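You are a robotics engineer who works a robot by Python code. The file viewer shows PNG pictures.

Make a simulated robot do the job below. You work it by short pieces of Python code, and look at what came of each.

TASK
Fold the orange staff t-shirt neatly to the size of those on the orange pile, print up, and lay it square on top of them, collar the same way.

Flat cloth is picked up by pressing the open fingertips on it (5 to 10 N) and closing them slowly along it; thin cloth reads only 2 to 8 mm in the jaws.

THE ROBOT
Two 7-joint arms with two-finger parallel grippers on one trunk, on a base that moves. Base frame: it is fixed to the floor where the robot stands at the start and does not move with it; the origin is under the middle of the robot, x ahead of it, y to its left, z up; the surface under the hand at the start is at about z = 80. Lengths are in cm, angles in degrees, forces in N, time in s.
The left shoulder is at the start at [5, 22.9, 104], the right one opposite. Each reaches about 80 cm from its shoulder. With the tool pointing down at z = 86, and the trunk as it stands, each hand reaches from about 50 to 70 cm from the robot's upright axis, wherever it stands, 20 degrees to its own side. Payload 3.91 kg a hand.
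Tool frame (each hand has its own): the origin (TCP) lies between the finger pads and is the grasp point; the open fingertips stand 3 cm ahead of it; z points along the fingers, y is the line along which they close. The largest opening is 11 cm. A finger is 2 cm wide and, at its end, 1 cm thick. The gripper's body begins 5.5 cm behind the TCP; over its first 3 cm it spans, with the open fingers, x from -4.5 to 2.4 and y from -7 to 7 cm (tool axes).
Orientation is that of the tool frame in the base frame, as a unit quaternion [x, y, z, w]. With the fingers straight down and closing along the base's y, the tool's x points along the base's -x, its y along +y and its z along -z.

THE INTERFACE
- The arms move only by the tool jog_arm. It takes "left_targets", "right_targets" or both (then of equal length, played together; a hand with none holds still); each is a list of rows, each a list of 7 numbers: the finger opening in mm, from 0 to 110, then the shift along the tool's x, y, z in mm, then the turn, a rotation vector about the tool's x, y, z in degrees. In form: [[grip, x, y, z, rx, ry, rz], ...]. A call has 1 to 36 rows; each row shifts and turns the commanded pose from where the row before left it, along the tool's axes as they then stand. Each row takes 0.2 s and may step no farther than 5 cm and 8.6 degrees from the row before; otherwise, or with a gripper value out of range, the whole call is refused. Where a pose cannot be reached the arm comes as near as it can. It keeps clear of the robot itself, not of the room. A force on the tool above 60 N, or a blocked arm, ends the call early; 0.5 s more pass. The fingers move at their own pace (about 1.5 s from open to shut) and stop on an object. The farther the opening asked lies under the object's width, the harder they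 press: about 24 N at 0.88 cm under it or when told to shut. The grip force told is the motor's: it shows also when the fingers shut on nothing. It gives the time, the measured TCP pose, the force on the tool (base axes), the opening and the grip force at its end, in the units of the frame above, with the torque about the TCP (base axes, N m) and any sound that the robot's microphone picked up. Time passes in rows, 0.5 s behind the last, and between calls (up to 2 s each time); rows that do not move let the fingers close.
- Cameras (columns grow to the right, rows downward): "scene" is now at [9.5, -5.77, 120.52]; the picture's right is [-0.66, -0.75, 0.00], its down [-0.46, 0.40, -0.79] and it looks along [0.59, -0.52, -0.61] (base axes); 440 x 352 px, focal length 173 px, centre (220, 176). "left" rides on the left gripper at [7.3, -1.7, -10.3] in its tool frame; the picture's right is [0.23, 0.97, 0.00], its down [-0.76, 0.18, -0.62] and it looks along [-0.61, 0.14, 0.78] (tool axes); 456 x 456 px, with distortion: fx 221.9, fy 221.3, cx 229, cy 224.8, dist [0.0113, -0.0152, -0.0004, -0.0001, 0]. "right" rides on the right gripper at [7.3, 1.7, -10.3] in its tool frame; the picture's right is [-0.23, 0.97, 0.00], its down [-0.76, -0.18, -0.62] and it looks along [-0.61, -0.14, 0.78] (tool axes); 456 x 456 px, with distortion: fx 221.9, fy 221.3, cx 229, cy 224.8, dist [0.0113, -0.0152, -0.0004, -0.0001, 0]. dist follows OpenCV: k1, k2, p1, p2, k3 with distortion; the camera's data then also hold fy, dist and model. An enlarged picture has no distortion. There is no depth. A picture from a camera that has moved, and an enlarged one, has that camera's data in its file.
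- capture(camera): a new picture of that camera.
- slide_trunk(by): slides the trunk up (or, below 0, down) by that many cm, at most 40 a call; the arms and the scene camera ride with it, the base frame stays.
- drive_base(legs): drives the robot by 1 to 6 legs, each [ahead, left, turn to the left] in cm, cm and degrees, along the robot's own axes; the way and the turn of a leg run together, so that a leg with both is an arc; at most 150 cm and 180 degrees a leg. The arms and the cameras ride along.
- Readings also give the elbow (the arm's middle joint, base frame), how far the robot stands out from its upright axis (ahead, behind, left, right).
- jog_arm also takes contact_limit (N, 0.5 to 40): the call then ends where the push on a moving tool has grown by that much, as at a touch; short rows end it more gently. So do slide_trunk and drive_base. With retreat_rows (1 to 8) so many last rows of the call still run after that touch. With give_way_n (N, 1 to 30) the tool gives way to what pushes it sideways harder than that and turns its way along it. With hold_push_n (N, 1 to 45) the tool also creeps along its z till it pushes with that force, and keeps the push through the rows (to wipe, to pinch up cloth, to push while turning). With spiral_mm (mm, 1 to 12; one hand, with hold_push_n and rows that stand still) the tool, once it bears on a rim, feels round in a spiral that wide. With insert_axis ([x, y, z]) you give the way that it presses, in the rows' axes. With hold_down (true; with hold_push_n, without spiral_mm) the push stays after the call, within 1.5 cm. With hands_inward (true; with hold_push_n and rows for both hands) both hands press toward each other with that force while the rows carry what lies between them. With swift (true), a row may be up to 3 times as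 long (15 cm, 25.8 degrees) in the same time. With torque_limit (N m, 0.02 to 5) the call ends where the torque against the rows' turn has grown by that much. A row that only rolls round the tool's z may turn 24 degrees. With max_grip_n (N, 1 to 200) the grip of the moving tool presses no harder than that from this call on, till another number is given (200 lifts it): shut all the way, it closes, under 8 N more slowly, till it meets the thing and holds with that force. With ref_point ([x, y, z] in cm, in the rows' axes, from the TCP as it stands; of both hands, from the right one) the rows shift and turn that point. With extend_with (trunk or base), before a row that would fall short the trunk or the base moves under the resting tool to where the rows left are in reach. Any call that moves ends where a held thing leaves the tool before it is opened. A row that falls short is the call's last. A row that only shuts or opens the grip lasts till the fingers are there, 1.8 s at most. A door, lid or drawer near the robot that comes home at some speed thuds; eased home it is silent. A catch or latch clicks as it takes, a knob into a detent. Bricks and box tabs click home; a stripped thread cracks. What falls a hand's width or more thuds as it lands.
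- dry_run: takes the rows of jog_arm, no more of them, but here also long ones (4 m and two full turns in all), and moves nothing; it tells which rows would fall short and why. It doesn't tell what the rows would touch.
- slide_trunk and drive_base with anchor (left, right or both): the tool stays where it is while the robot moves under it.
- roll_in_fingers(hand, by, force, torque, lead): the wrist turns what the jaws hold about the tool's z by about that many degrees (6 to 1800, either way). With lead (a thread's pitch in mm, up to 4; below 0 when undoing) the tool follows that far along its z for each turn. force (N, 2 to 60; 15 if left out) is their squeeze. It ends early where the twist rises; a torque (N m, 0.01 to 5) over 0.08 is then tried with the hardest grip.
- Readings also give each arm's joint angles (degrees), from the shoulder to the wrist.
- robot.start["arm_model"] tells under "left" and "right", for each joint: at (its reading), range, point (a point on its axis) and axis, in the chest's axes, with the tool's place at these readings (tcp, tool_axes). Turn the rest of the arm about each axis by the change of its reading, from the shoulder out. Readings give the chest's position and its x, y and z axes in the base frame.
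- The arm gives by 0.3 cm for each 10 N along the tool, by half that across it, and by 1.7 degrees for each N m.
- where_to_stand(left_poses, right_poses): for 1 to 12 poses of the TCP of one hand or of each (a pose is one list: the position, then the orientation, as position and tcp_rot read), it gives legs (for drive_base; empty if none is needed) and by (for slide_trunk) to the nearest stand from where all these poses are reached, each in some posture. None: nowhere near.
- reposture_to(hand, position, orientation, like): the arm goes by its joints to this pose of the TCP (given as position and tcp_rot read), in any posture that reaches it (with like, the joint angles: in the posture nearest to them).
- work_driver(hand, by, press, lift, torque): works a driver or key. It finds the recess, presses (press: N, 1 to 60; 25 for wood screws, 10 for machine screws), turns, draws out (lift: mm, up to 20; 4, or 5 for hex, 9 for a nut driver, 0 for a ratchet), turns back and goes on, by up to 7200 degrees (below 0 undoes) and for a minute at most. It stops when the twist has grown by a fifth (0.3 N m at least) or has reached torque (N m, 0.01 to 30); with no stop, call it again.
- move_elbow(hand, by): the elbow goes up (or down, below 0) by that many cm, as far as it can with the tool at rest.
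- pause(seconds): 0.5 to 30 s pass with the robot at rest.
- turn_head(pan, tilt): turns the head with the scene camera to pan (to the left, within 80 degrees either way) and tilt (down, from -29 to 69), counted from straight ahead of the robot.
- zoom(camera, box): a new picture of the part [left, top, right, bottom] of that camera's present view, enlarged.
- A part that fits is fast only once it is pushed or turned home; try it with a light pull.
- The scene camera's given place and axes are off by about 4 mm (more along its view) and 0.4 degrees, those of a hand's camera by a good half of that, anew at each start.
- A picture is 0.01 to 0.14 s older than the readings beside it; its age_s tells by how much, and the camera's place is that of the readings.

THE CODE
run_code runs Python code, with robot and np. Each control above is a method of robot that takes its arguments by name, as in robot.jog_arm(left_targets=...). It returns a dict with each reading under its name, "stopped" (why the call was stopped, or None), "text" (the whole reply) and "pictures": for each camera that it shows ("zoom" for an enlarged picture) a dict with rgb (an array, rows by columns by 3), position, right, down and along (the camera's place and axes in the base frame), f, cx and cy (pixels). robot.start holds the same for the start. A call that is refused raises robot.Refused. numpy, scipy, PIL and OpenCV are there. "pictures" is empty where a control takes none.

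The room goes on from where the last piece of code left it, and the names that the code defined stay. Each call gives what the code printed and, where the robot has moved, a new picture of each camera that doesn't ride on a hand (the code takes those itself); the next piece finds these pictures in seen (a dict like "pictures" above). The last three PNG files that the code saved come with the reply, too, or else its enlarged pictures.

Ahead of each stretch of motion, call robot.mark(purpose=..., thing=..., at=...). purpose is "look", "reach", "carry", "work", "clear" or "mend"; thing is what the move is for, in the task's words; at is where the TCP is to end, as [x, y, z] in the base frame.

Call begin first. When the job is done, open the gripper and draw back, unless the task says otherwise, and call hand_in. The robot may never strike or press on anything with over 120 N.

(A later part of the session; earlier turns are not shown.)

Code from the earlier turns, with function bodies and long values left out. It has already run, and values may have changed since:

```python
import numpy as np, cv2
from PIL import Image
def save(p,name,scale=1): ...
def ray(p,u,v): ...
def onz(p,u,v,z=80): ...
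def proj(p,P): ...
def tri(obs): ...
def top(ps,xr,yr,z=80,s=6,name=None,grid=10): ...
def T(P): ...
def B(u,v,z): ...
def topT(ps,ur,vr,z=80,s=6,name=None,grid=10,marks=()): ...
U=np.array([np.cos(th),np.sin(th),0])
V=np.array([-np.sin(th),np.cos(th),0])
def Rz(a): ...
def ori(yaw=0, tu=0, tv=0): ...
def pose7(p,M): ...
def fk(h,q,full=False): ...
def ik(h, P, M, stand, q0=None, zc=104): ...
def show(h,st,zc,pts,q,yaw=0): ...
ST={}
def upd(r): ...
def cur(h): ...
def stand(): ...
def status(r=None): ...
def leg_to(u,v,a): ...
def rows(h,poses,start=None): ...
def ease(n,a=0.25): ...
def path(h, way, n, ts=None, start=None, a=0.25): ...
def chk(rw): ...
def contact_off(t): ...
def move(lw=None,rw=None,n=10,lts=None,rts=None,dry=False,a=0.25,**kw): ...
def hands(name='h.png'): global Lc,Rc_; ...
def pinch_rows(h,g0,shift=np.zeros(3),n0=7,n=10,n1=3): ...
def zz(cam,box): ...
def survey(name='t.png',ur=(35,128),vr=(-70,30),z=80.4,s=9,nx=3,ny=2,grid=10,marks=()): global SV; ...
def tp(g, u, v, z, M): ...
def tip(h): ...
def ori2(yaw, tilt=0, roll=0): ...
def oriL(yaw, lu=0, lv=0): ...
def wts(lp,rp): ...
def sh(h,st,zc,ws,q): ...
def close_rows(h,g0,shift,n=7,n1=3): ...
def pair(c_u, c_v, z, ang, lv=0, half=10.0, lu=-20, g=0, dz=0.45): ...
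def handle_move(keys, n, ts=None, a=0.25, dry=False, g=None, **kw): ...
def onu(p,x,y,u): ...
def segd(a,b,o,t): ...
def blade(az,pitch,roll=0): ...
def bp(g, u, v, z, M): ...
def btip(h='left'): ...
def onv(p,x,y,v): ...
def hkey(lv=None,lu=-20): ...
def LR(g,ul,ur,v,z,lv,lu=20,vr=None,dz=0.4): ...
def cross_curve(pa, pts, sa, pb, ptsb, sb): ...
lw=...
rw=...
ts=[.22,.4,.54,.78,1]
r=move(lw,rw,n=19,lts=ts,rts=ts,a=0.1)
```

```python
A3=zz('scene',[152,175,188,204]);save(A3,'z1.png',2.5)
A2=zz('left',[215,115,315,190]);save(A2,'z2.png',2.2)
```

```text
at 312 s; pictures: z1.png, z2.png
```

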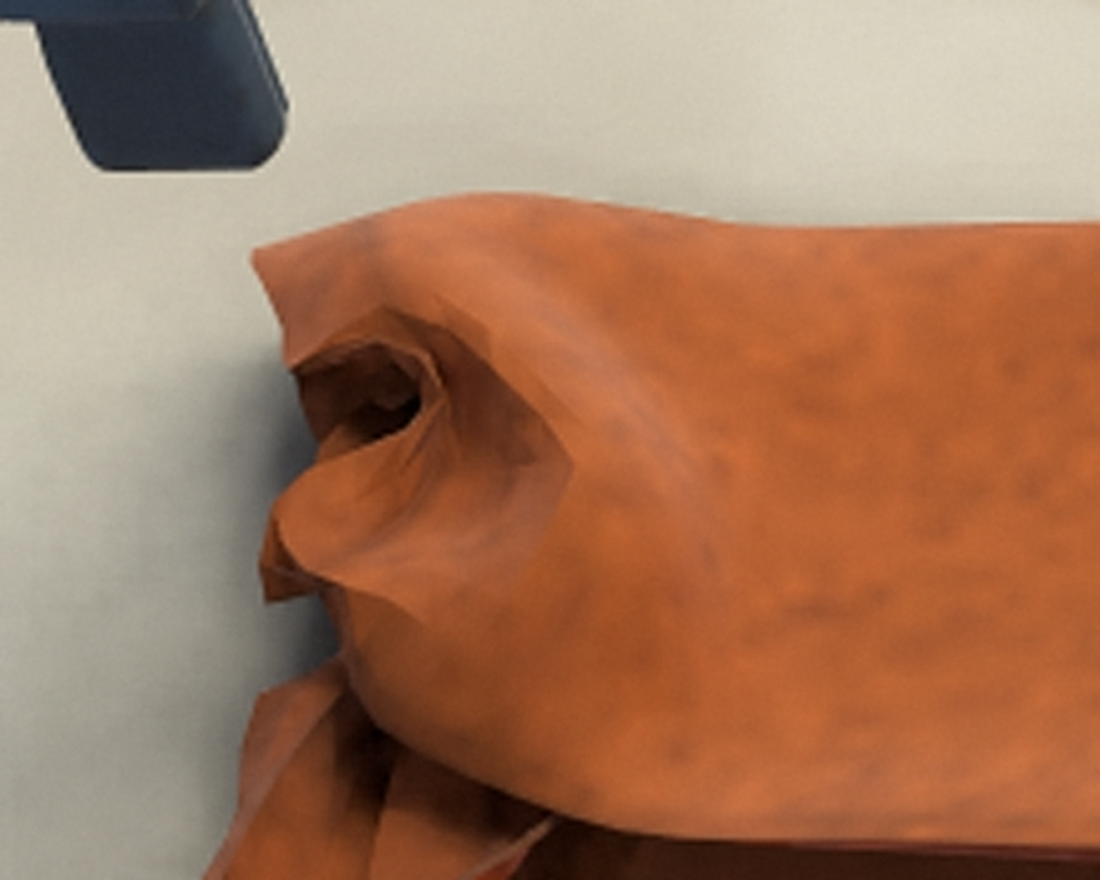

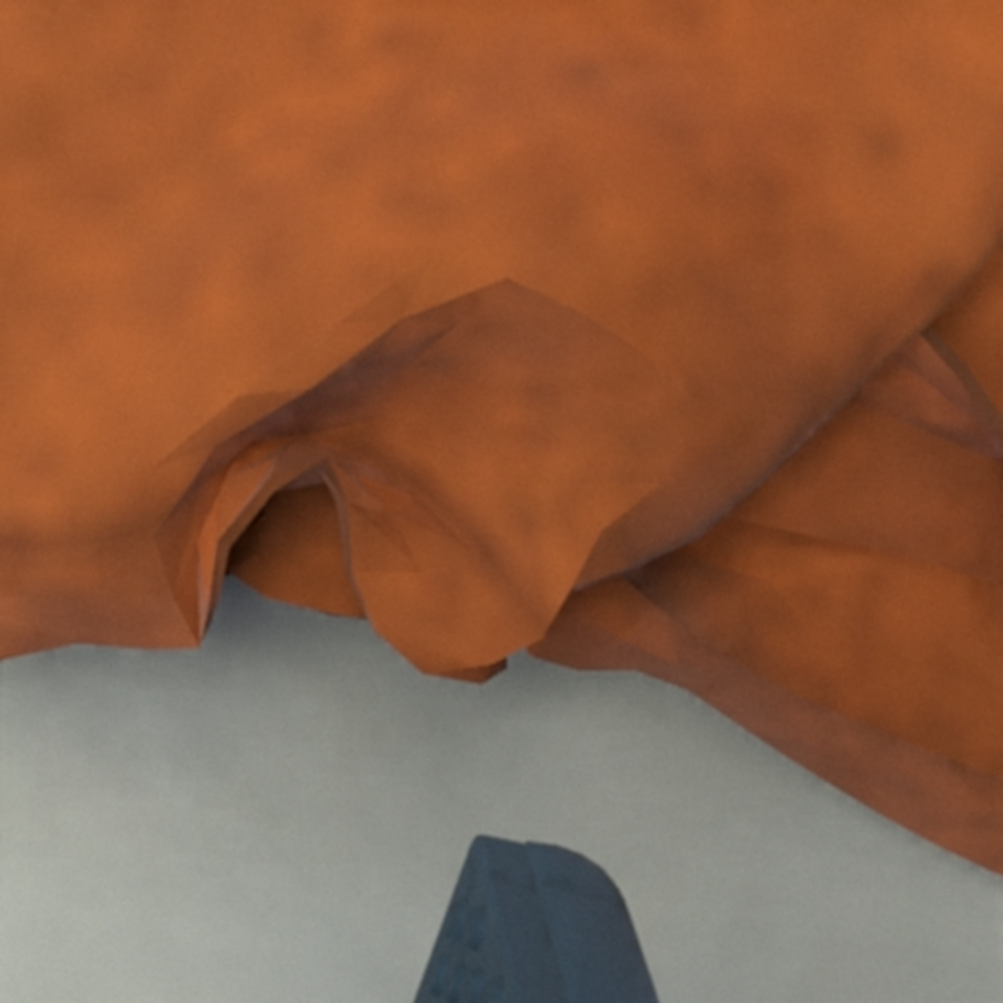

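```python
for n,(a,b) in dict(notch=((440,385),(325,470)),lobetip=((268,600),(482,682)),lobe2=((278,515),(420,670)),lobe3=((325,578),(545,638)),pt=((290,368),(200,645)),apex=((573,462),(507,280)),curl=((553,818),(925,335)),body=((262,693),(635,670)),lobe4=((320,460),(370,625))).items():
    P,e=tri([(A3,a[0]/2.5,a[1]/2.5),(A2,b[0]/2.2,b[1]/2.2)]);print(n,np.round(T(P),1),e)
```

```text
notch [80.3  7.  83.6] [np.float64(0.2), np.float64(0.2)]
lobetip [78.   8.9 82.4] [np.float64(0.27), np.float64(0.27)]
lobe2 [78.8  8.7 83. ] [np.float64(0.21), np.float64(0.21)]
lobe3 [77.8  8.  83.1] [np.float64(0.29), np.float64(0.29)]
pt [80.8  9.  83.3] [np.float64(0.17), np.float64(0.17)]
apex [79.3  5.2 83.4] [np.float64(0.16), np.float64(0.16)]
curl [75.3  5.  81.8] [np.float64(0.2), np.float64(0.2)]
body [76.6  8.5 82.3] [np.float64(0.15), np.float64(0.15)]
lobe4 [79.4  8.3 83.3] [np.float64(0.22), np.float64(0.22)]
at 312 s; pictures: none, as the robot has not moved
```

```python
robot.mark(purpose='mend',thing='far hem corner of the orange t-shirt: draw it straight',at=B(76,10.6,86).tolist())
Ml=oriL(92,3,0)
r=move([tp(30,78.9,8.6,85.5,Ml),tp(28,78.5,8.6,82.45,Ml)],None,n=8,lts=[.58,1])
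if r and ST['left_contact_force'][2]<2.5:
    r=robot.jog_arm(left_targets=close_rows('left',28,0.2*U,n=5,n1=2));status(r)
    if ST['left_finger_gap']>0.1:
        r=move([tp(0,77.6,10.0,84.6,oriL(92,8,0)),tp(0,76.0,11.0,83.6,oriL(92,15,0))],None,n=7)
    hands();A3=zz('scene',[135,170,205,226]);save(A3,'z1.png',2.5);A2=zz('left',[110,120,340,290]);save(A2,'z2.png',2.2)
```

```text
{'left_targets': (np.float64(12.5), np.float64(0.0))}
stopped: None t 313.9
stand [ 27.5 -13.4   0.2] chest z 115.86
left uvz [78.34  8.61 85.42] lean u,v [ 3.1 -0.3] gap 2.67 gf 0.1 F [0.3, -0.3, -0.2] q [ 81  42 -98  89 -99  74 -39]
right uvz [ 73.09 -38.06  95.99] lean u,v [-0.3 -0. ] gap 4.23 gf 0.0 F [0.3, 0.0, 0.2] q [ 102   54 -107  105  -85   81  -68]
stopped: None t 321.1
stand [ 27.5 -13.4   0.2] chest z 115.86
left uvz [78.53  8.56 85.5 ] lean u,v [ 3.1 -0.3] gap 0.26 gf 24.1 F [0.4, -0.2, -0.3] q [ 81  41 -98  89 -99  74 -39]
right uvz [ 73.09 -38.06  95.99] lean u,v [-0.3 -0. ] gap 4.23 gf 0.2 F [0.2, 0.1, 0.3] q [ 102   54 -107  105  -85   81  -68]
{'left_targets': (np.float64(10.9), np.float64(2.6))}
stopped: None t 323.0
stand [ 27.5 -13.4   0.2] chest z 115.86
left uvz [75.24 10.92 86.48] lean u,v [14.8  0.2] gap 0.26 gf 23.9 F [0.3, -0.7, -0.5] q [  81   53  -99  107 -113   68  -29]
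right uvz [ 73.1  -38.07  95.99] lean u,v [-0.3 -0. ] gap 4.23 gf 0.1 F [0.3, 0.0, 0.2] q [ 102   54 -107  105  -85   81  -68]
at 323 s; pictures: scene, h.png, z1.png, z2.png
```

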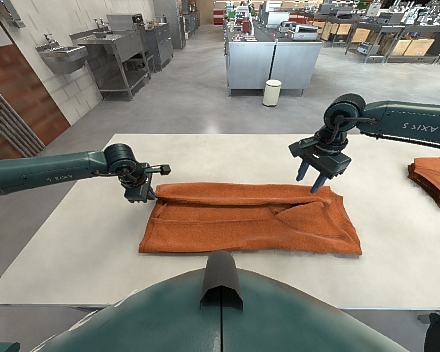

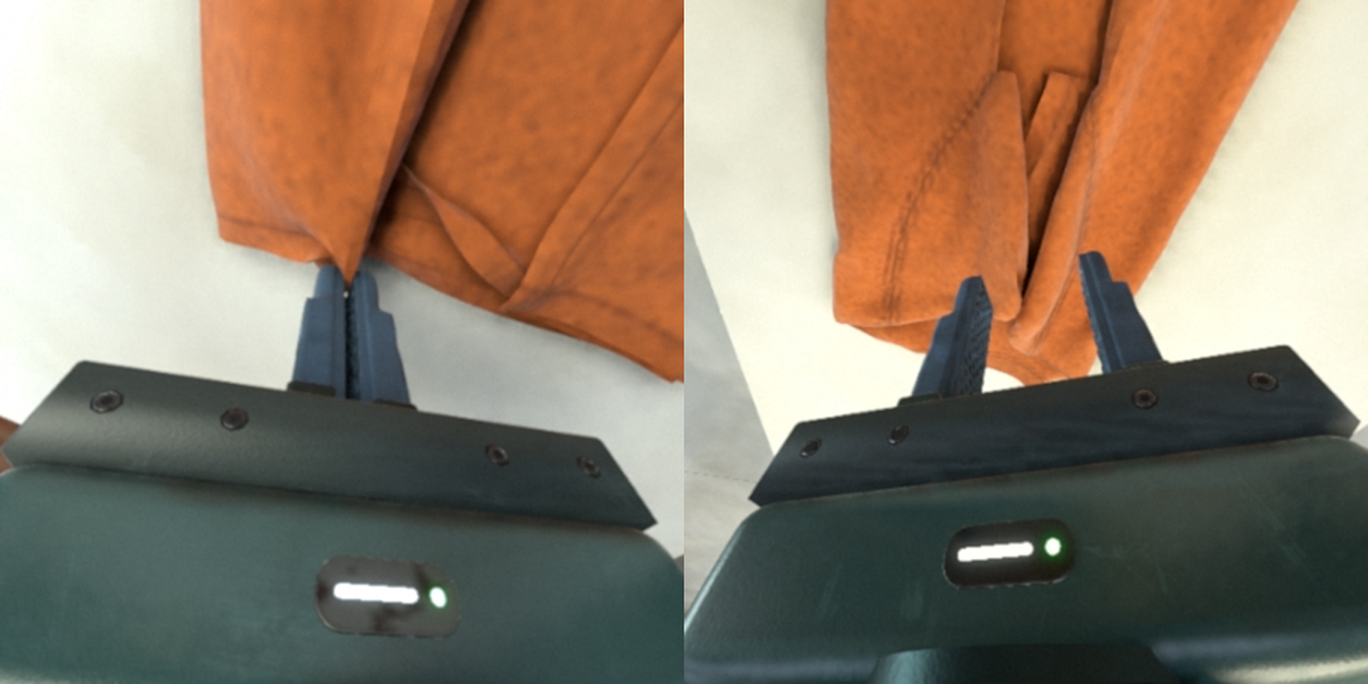

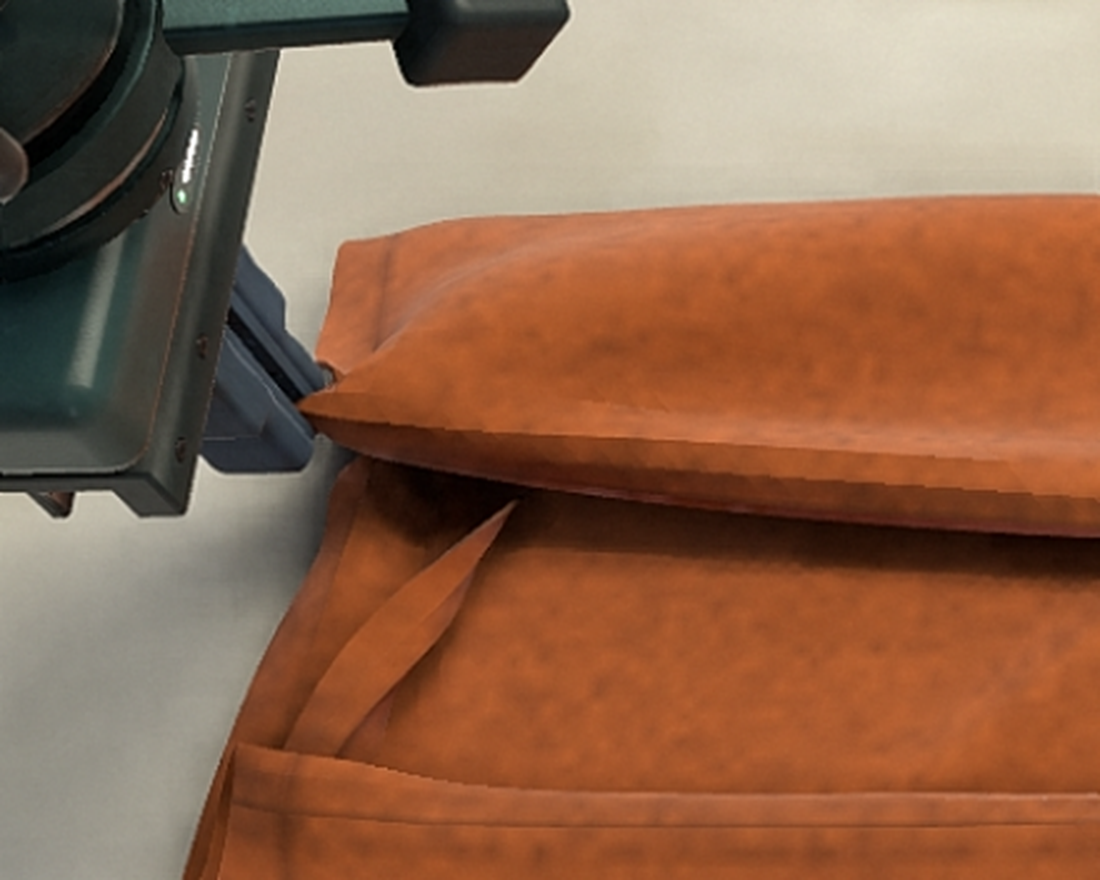

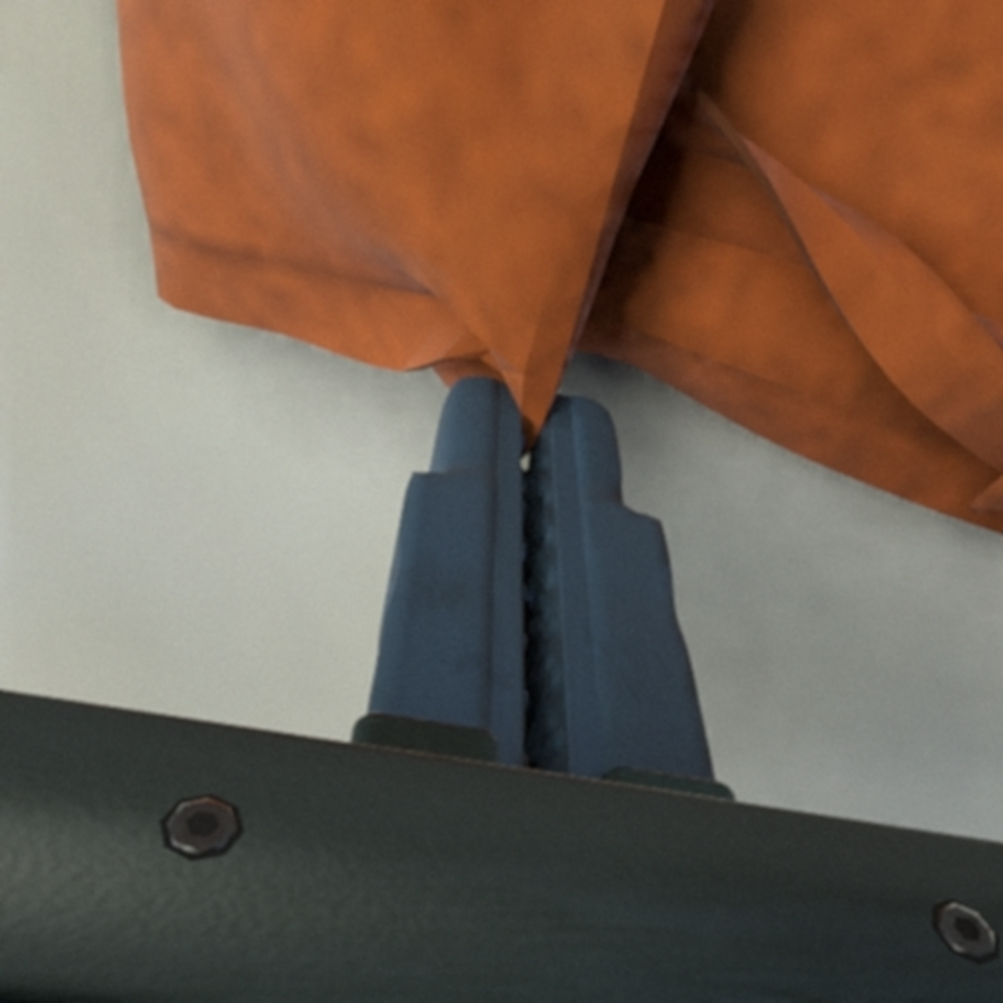

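```python
robot.mark(purpose='reach',thing='hem of the orange t-shirt',at=B(61,9.3,84).tolist())
lw=[tp(0,75.8,10.9,82.6,oriL(92,16,0)),tp(26,74.8,11.2,83.2,oriL(92,15,0)),tp(36,73,11.3,87,oriL(100,14,0)),tp(42,67.5,7,90,oriL(140,13,0)),tp(44,62,1.8,88,oriL(180,14,0))]
lts=[.08,.22,.38,.69,1]
rw=[tp(44,76,-24,93,oriL(-38,6,0)),tp(44,80,-8,91,oriL(-12,14,0)),tp(44,81.8,1.8,87.6,oriL(0,18,0))]
r=move(lw,rw,n=23,lts=lts,rts=[.4,.76,1],a=0.1)
if r:
    r=robot.drive_base(legs=[leg_to(27.6,-5.8,0)]);status(r);print(tip('left'),tip('right'))
    hands();_=survey(ur=(48,98),z=81.2,vr=(-70,15),s=13,grid=5)
    a=topT([Lc],(52,90),(-6,16),z=81.2,s=20,grid=2);b=topT([Rc_],(52,90),(-6,16),z=80.9,s=20,grid=2)
    Image.fromarray(np.hstack([a,b])).save('z1.png')
```

```text
{'left_targets': (np.float64(15.0), np.float64(6.0)), 'right_targets': (np.float64(22.5), np.float64(3.5))}
stopped: None t 328.1
stand [ 27.5 -13.4   0.2] chest z 115.88
left uvz [61.25  1.81 90.84] lean u,v [14.3 -0.2] gap 4.21 gf 0.1 F [0.4, -0.2, -0.5] q [  76   48  -92  137 -119   88   89]
right uvz [80.82  1.92 90.48] lean u,v [17.9  0.1] gap 4.23 gf 0.1 F [-0.1, 0.1, 0.2] q [  89  -18 -106   49  -98   71 -108]
stopped: None t 329.7
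stand [27.5 -5.4  0.2] chest z 115.87
left uvz [61.35  9.19 90.84] lean u,v [14.2 -0.3] gap 4.21 gf 0.0 F [0.7, -0.2, -0.3] q [  76   48  -92  137 -119   88   89]
right uvz [80.92  9.14 90.51] lean u,v [17.9 -0.1] gap 4.23 gf 0.0 F [0.1, 0.4, 0.4] q [  89  -18 -106   49  -98   71 -108]
[62.08282688  9.17320592 87.93113672] [81.84254503  9.14025847 87.65474875]
at 330 s; pictures: scene, h.png, t.png, z1.png
```

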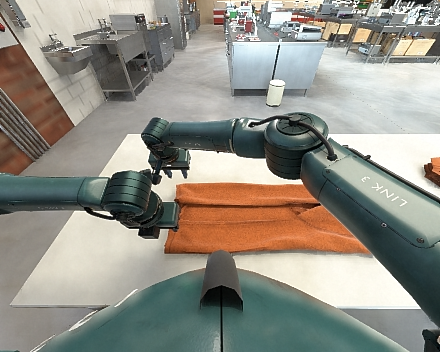

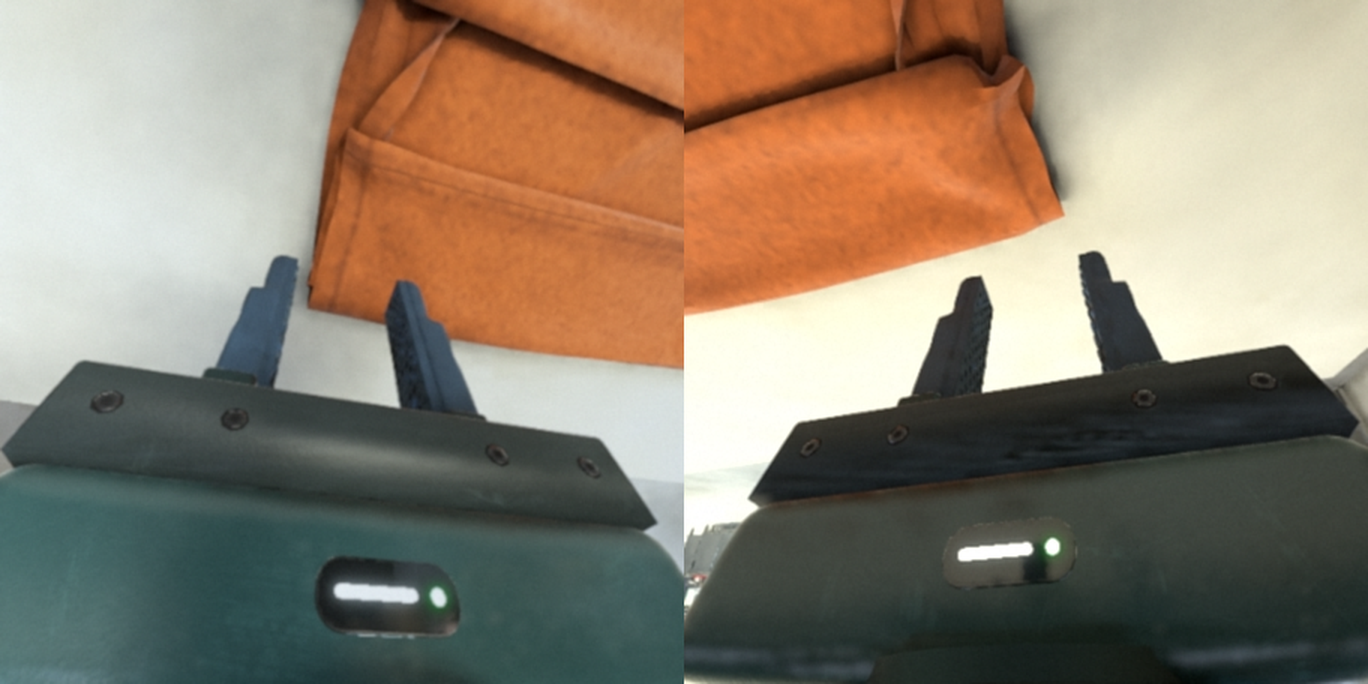

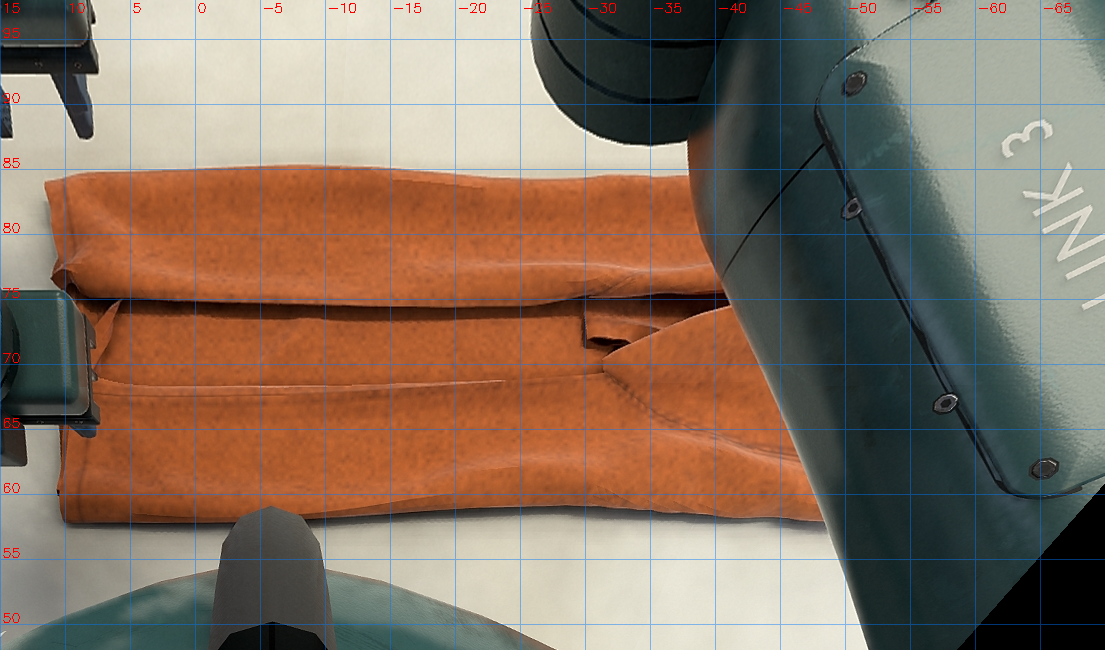

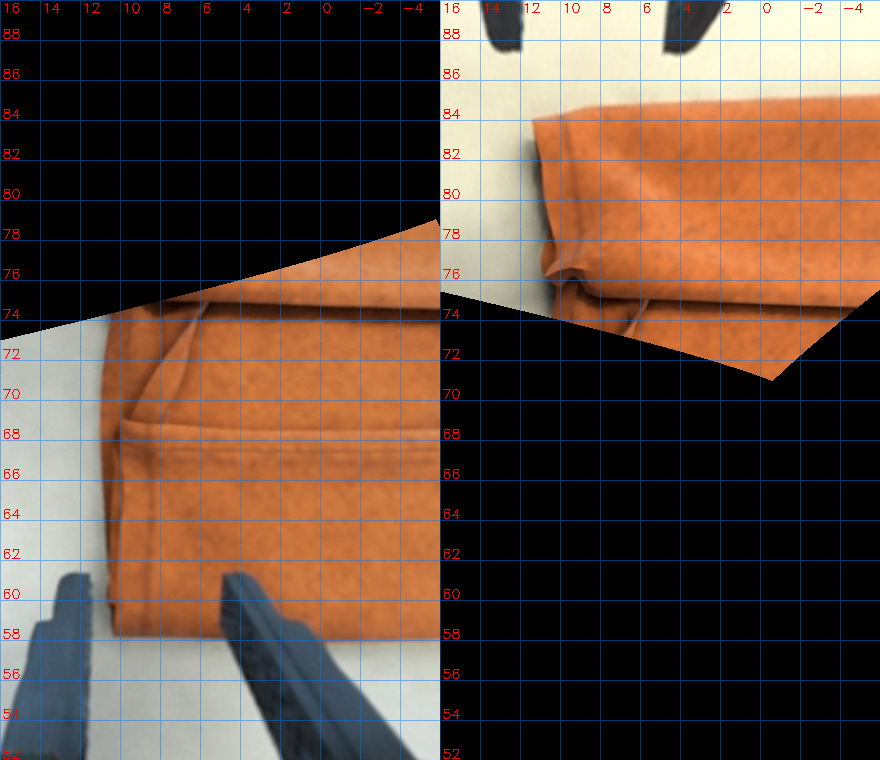

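```python
r=move([tp(43,61.2,9.7,81.9,oriL(180,15,-1))],[tp(43,81.0,9.8,81.5,oriL(0,18,-1))],n=7)
if r:
    r=robot.jog_arm(left_targets=pinch_rows('left',43,-2.0*V,n0=6,n=8,n1=3),right_targets=pinch_rows('right',43,-2.0*V,n0=6,n=8,n1=3),hold_push_n=7);status(r)
    print(tip('left'),tip('right'))
    a=zz('left',[110,50,350,290]);b=zz('right',[110,50,350,290])
    Image.fromarray(np.hstack([a['rgb'],b['rgb']])).resize((1368,684),Image.LANCZOS).save('h.png')
```

```text
{'left_targets': (np.float64(10.5), np.float64(0.2)), 'right_targets': (np.float64(10.7), np.float64(0.2))}
stopped: None t 331.4
stand [27.5 -5.3  0.2] chest z 115.88
left uvz [60.47  9.71 84.76] lean u,v [15.  -0.9] gap 4.21 gf 0.2 F [0.4, -0.1, -0.5] q [  68   50  -97  135 -133   82   90]
right uvz [80.08  9.88 84.37] lean u,v [18.  -0.9] gap 4.23 gf 0.0 F [0.1, 0.2, 0.3] q [  81  -22 -110   42 -101   67 -109]
stopped: None t 335.0
stand [27.5 -5.3  0.2] chest z 115.91
left uvz [60.92  7.78 83.56] lean u,v [15.4 -1. ] gap 0.81 gf 6.6 F [0.8, 1.5, 6.7] q [  66   45  -97  132 -134   83   91]
right uvz [80.49  7.95 83.43] lean u,v [18.1 -0.9] gap 0.64 gf 4.6 F [0.6, 1.5, 6.5] q [  81  -18 -111   47 -102   66 -108]
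[61.71728729  7.72544583 80.66757327] [81.41801906  7.90177236 80.57813556]
at 335 s; pictures: scene, h.png
```

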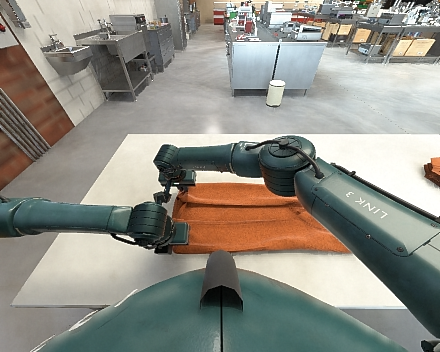

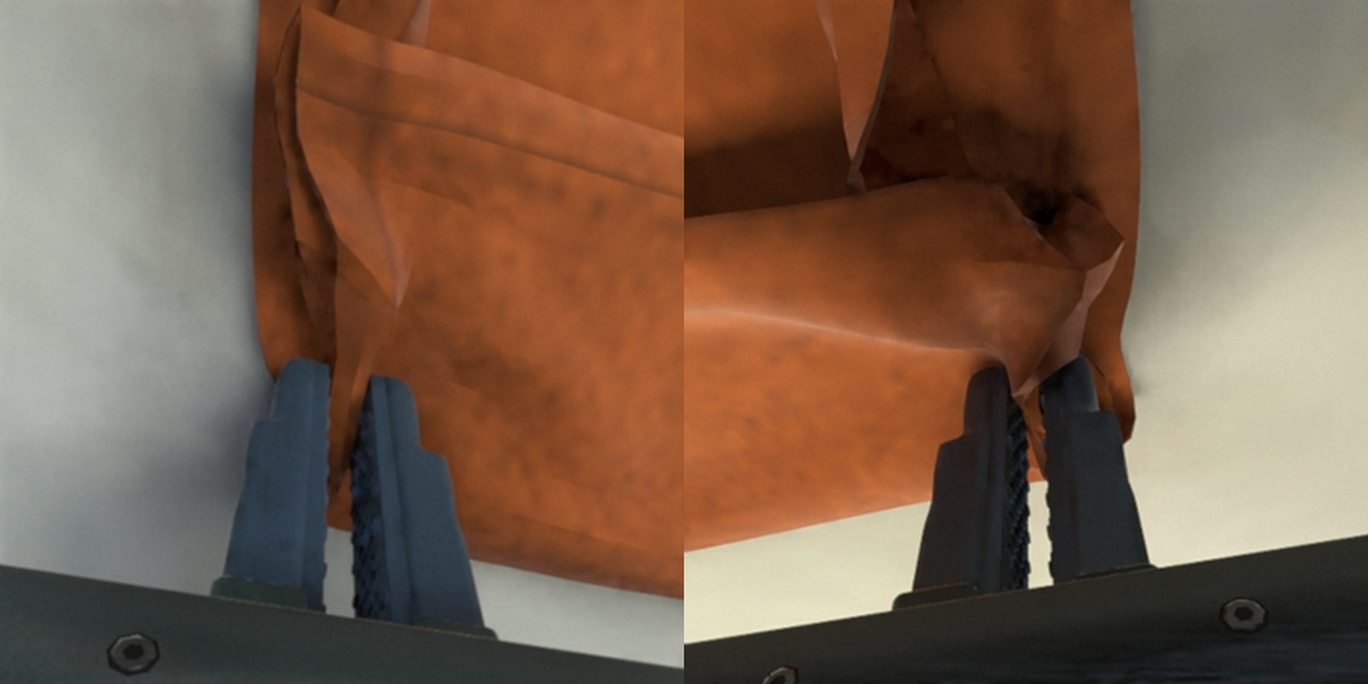

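```python
robot.mark(purpose='work',thing='orange t-shirt: fold the hem up to the shoulders',at=B(60,-50,88).tolist())
r=move([tp(0,61.6,5.5,87,oriL(180,15,0))],[tp(0,81.4,5.6,86.8,oriL(0,18,0))],n=5)
if r:
    hands();A1=zz('scene',[150,165,260,265]);save(A1,'z1.png',2.5)
    a=zz('left',[80,0,380,300]);b=zz('right',[80,0,380,300])
    Image.fromarray(np.hstack([a['rgb'],b['rgb']])).resize((1600,800),Image.LANCZOS).save('h.png')
```

```text
{'left_targets': (np.float64(16.4), np.float64(0.3)), 'right_targets': (np.float64(16.2), np.float64(0.2))}
stopped: None t 336.4
stand [27.5 -5.3  0.2] chest z 115.88
left uvz [60.83  5.46 89.61] lean u,v [14.6  0. ] gap 0.72 gf 4.6 F [0.3, -0.1, -0.6] q [  72   40  -90  134 -123   92   94]
right uvz [80.52  5.48 89.3 ] lean u,v [18.1  0.2] gap 0.32 gf 24.4 F [-0.3, 0.2, 0.1] q [  90  -10 -107   61 -100   69 -104]
at 337 s; pictures: scene, z1.png, h.png
```

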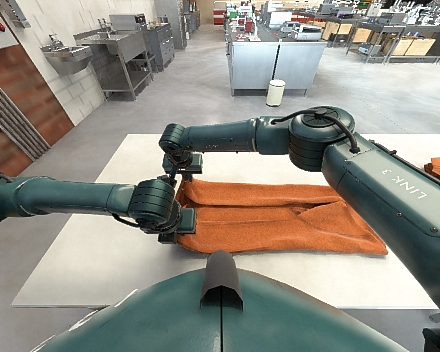

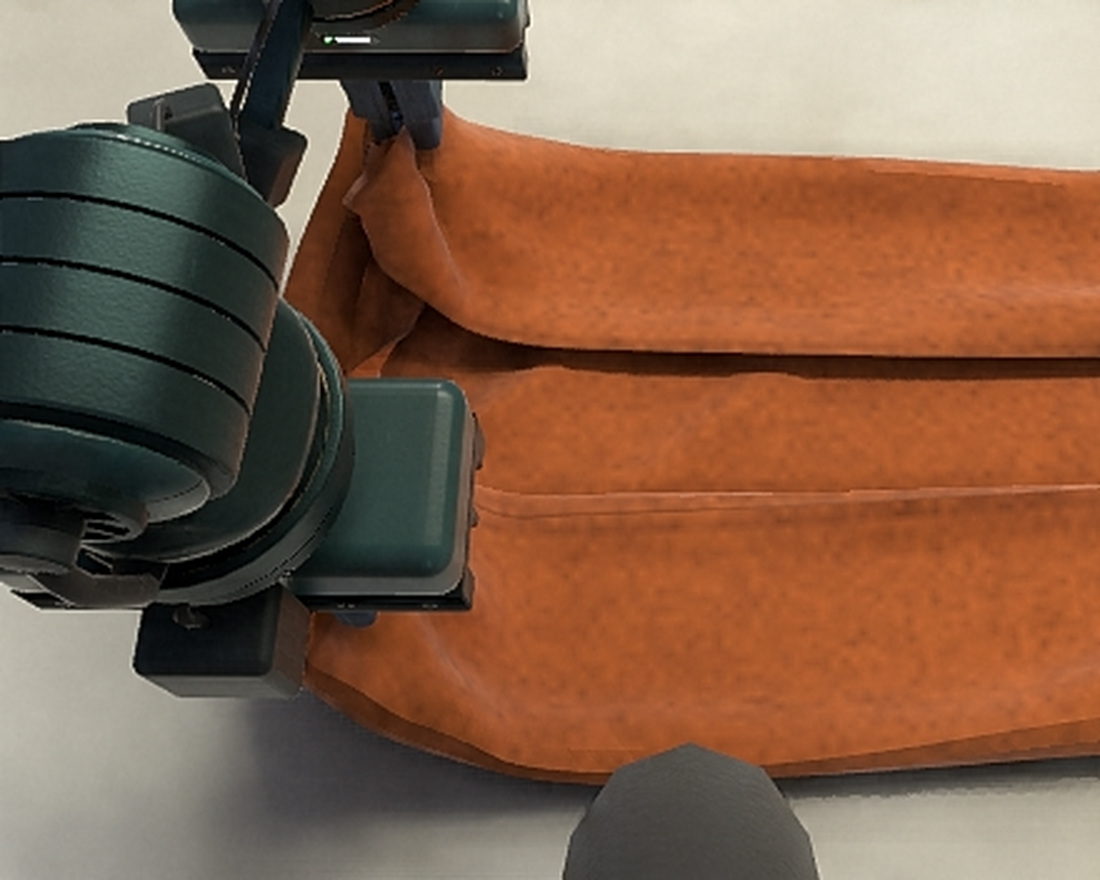

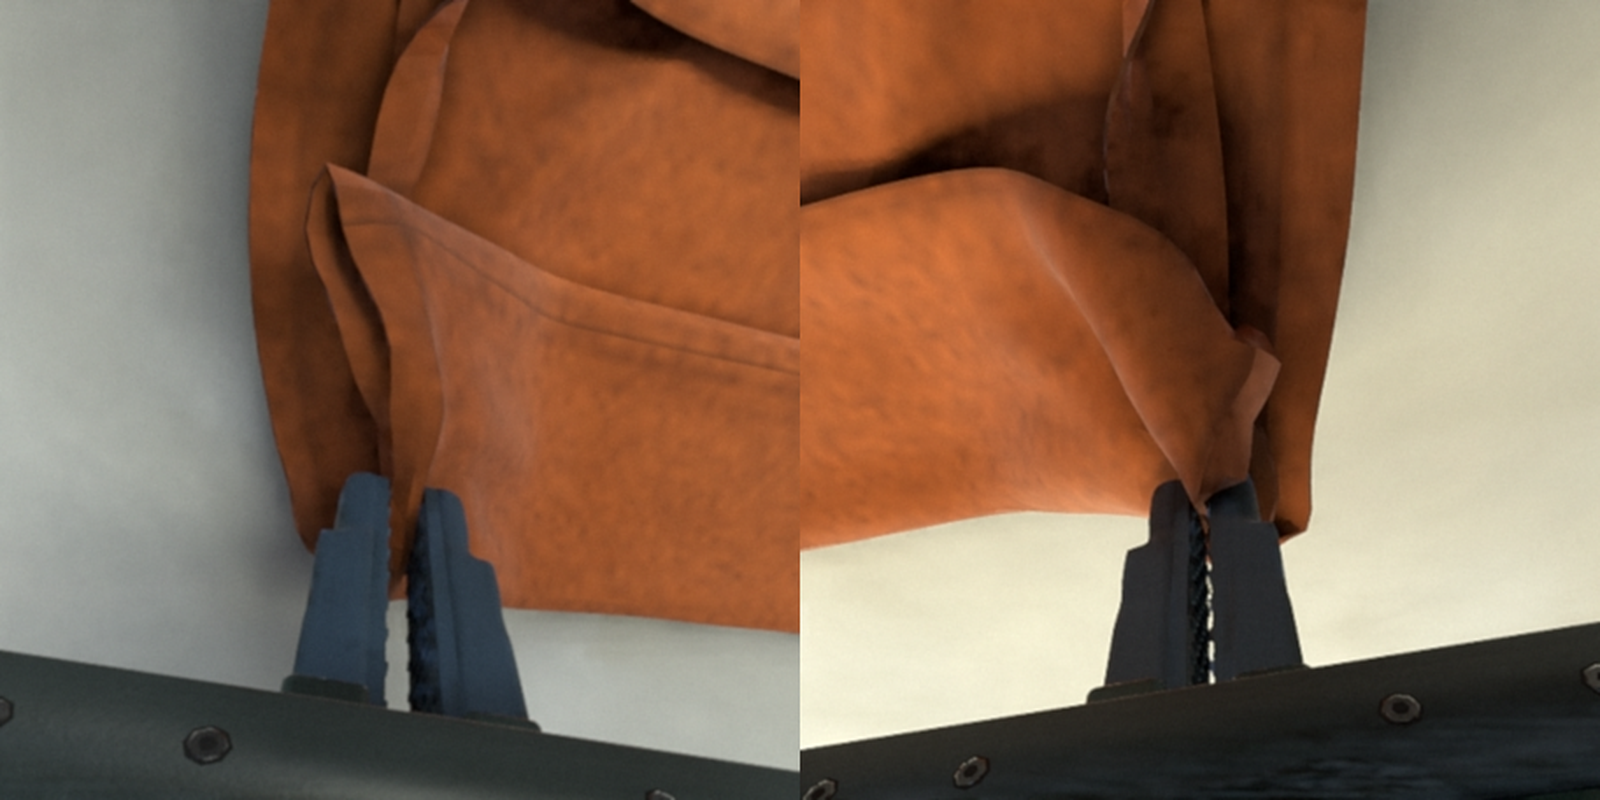

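```python
lw=[tp(0,61.4,0.5,95,oriL(180,17,2)),tp(0,61.1,-7,100,oriL(180,18,4))]
rw=[tp(0,81.4,0.6,94.7,oriL(0,19,2)),tp(0,81.1,-6.9,99.7,oriL(0,19,4))]
r=move(lw,rw,n=8,lts=[.52,1],rts=[.52,1])
if r:
    r=robot.drive_base(legs=[leg_to(27.5,-40,0.2)]);status(r);print(tip('left'),tip('right'))
    hands();_=survey(ur=(48,98),z=81.2,vr=(-70,-5),s=14,grid=5);A1=zz('scene',[130,150,320,290]);save(A1,'z1.png',2.5)
```

```text
{'left_targets': (np.float64(28.7), np.float64(0.9)), 'right_targets': (np.float64(28.7), np.float64(0.6))}
stopped: None t 338.8
stand [27.5 -5.3  0.2] chest z 115.83
left uvz [ 60.16  -7.25 102.79] lean u,v [17.9  4.1] gap 0.64 gf 2.4 F [0.6, -0.1, -0.8] q [101   9 -89 120 -94  97 110]
right uvz [ 80.08  -7.   102.52] lean u,v [18.9  3.6] gap 0.32 gf 23.7 F [-0.1, 0.3, -0.1] q [ 104   17 -100   90  -94   75 -105]
stopped: None t 342.6
stand [ 27.7 -40.3   0.1] chest z 115.84
left uvz [ 60.17 -42.13 102.77] lean u,v [18.  4.] gap 0.64 gf 2.8 F [0.6, -0.2, -0.6] q [101   9 -89 120 -94  97 110]
right uvz [ 80.06 -41.94 102.56] lean u,v [19.   3.5] gap 0.32 gf 23.9 F [-0.1, 0.5, 0.0] q [ 104   17 -100   90  -94   75 -105]
[ 61.09588681 -41.93508867  99.92359218] [ 81.03531001 -41.76584806  99.72739351]
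at 343 s; pictures: scene, h.png, t.png, z1.png
```

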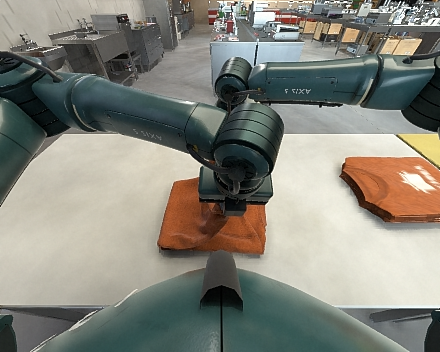

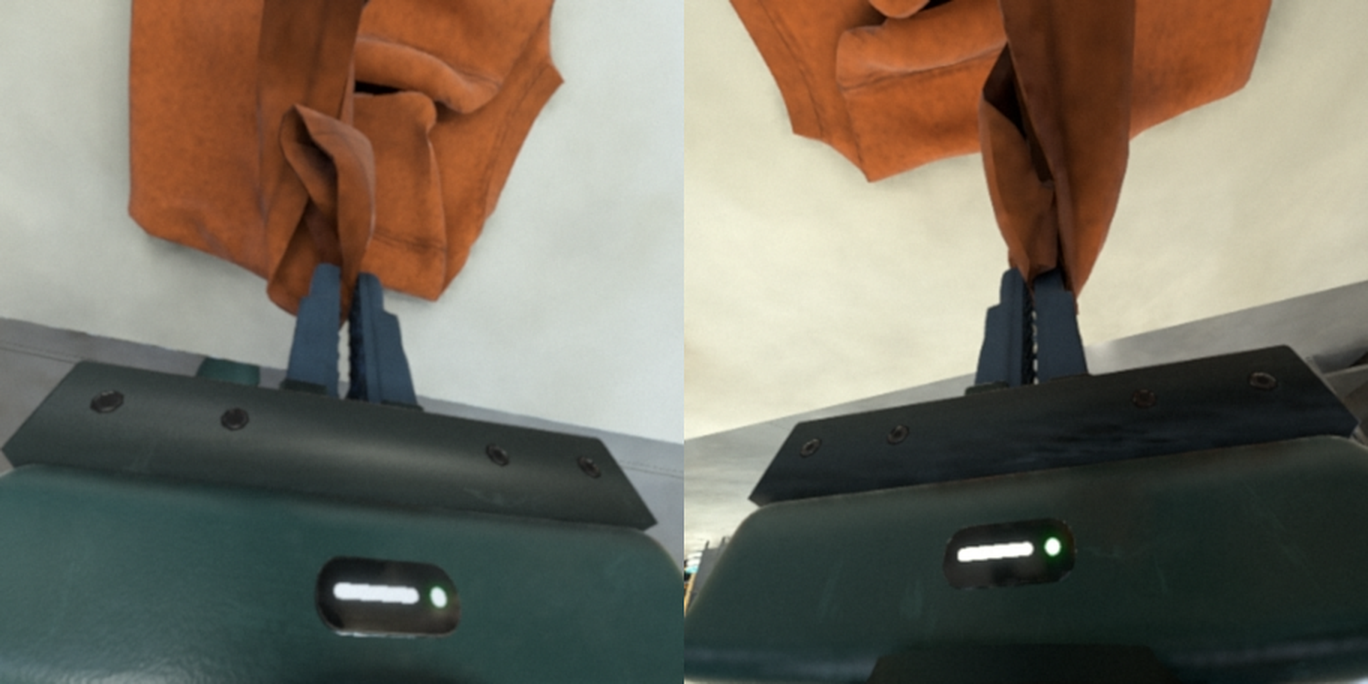

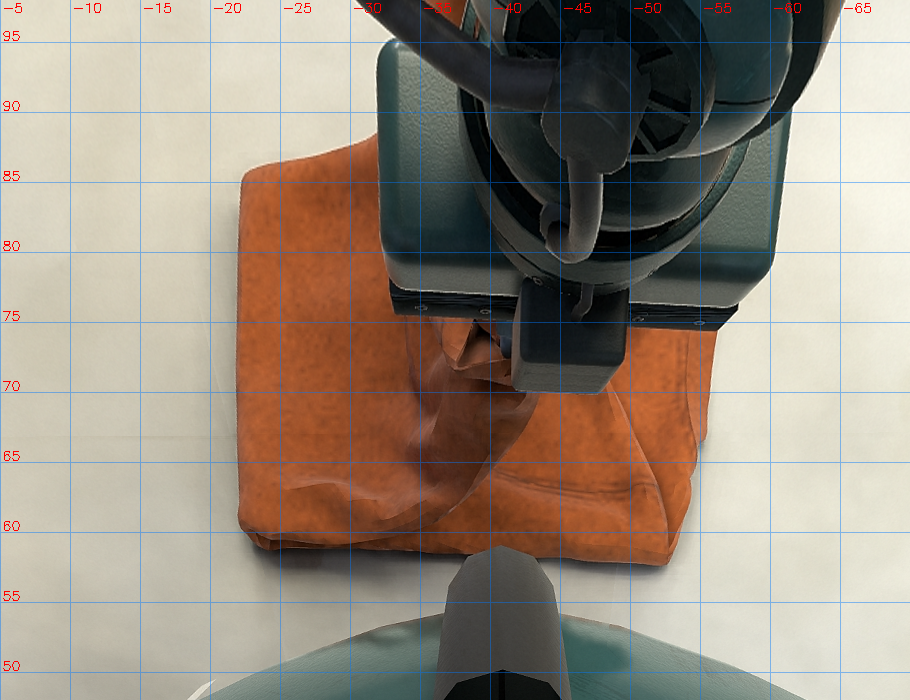

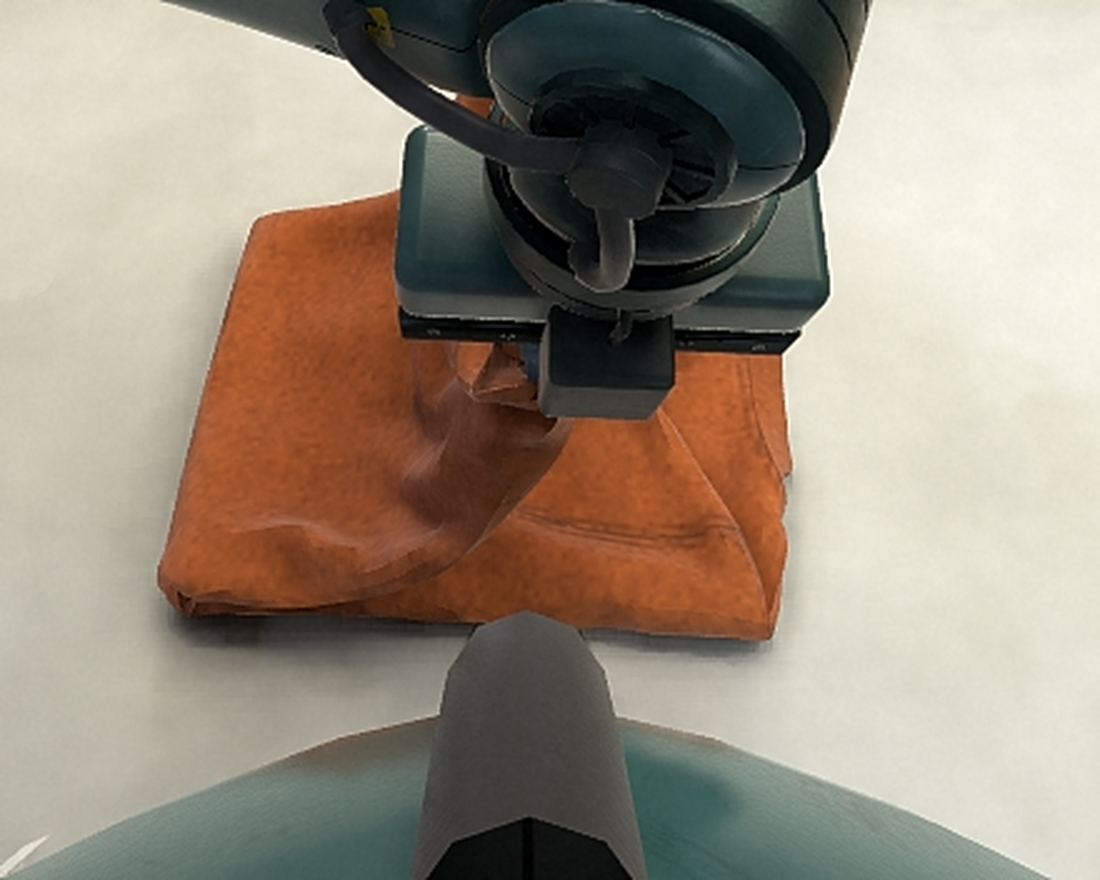

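```python
lw=[tp(0,60.8,-46.8,92.8,oriL(180,19,8)),tp(0,60.6,-50.8,85.2,oriL(180,19,12))]
rw=[tp(0,80.8,-46.8,92.5,oriL(0,19,8)),tp(0,80.6,-50.8,84.9,oriL(0,19,12))]
r=move(lw,rw,n=10,lts=[.5,1],rts=[.5,1])
if r:
    hands();_=survey(ur=(48,98),z=82,vr=(-70,-5),s=14,grid=5)
    a=topT([Lc],(52,90),(-62,-36),z=82.2,s=20,grid=2);b=topT([Rc_],(52,90),(-62,-36),z=82,s=20,grid=2)
    Image.fromarray(np.hstack([a,b])).save('z1.png')
```

```text
{'left_targets': (np.float64(21.5), np.float64(1.0)), 'right_targets': (np.float64(22.0), np.float64(1.1))}
stopped: None t 345.6
stand [ 27.7 -40.3   0.1] chest z 115.83
left uvz [ 59.6  -51.45  87.93] lean u,v [19.4 12.2] gap 0.64 gf 3.1 F [0.4, 0.0, -0.4] q [  88  -16 -107   95 -107   92  111]
right uvz [ 79.61 -51.46  87.6 ] lean u,v [19.4 12. ] gap 0.32 gf 24.1 F [-0.2, 0.3, 0.2] q [  88   36 -107   98 -109   54 -107]
at 346 s; pictures: scene, h.png, t.png, z1.png
```

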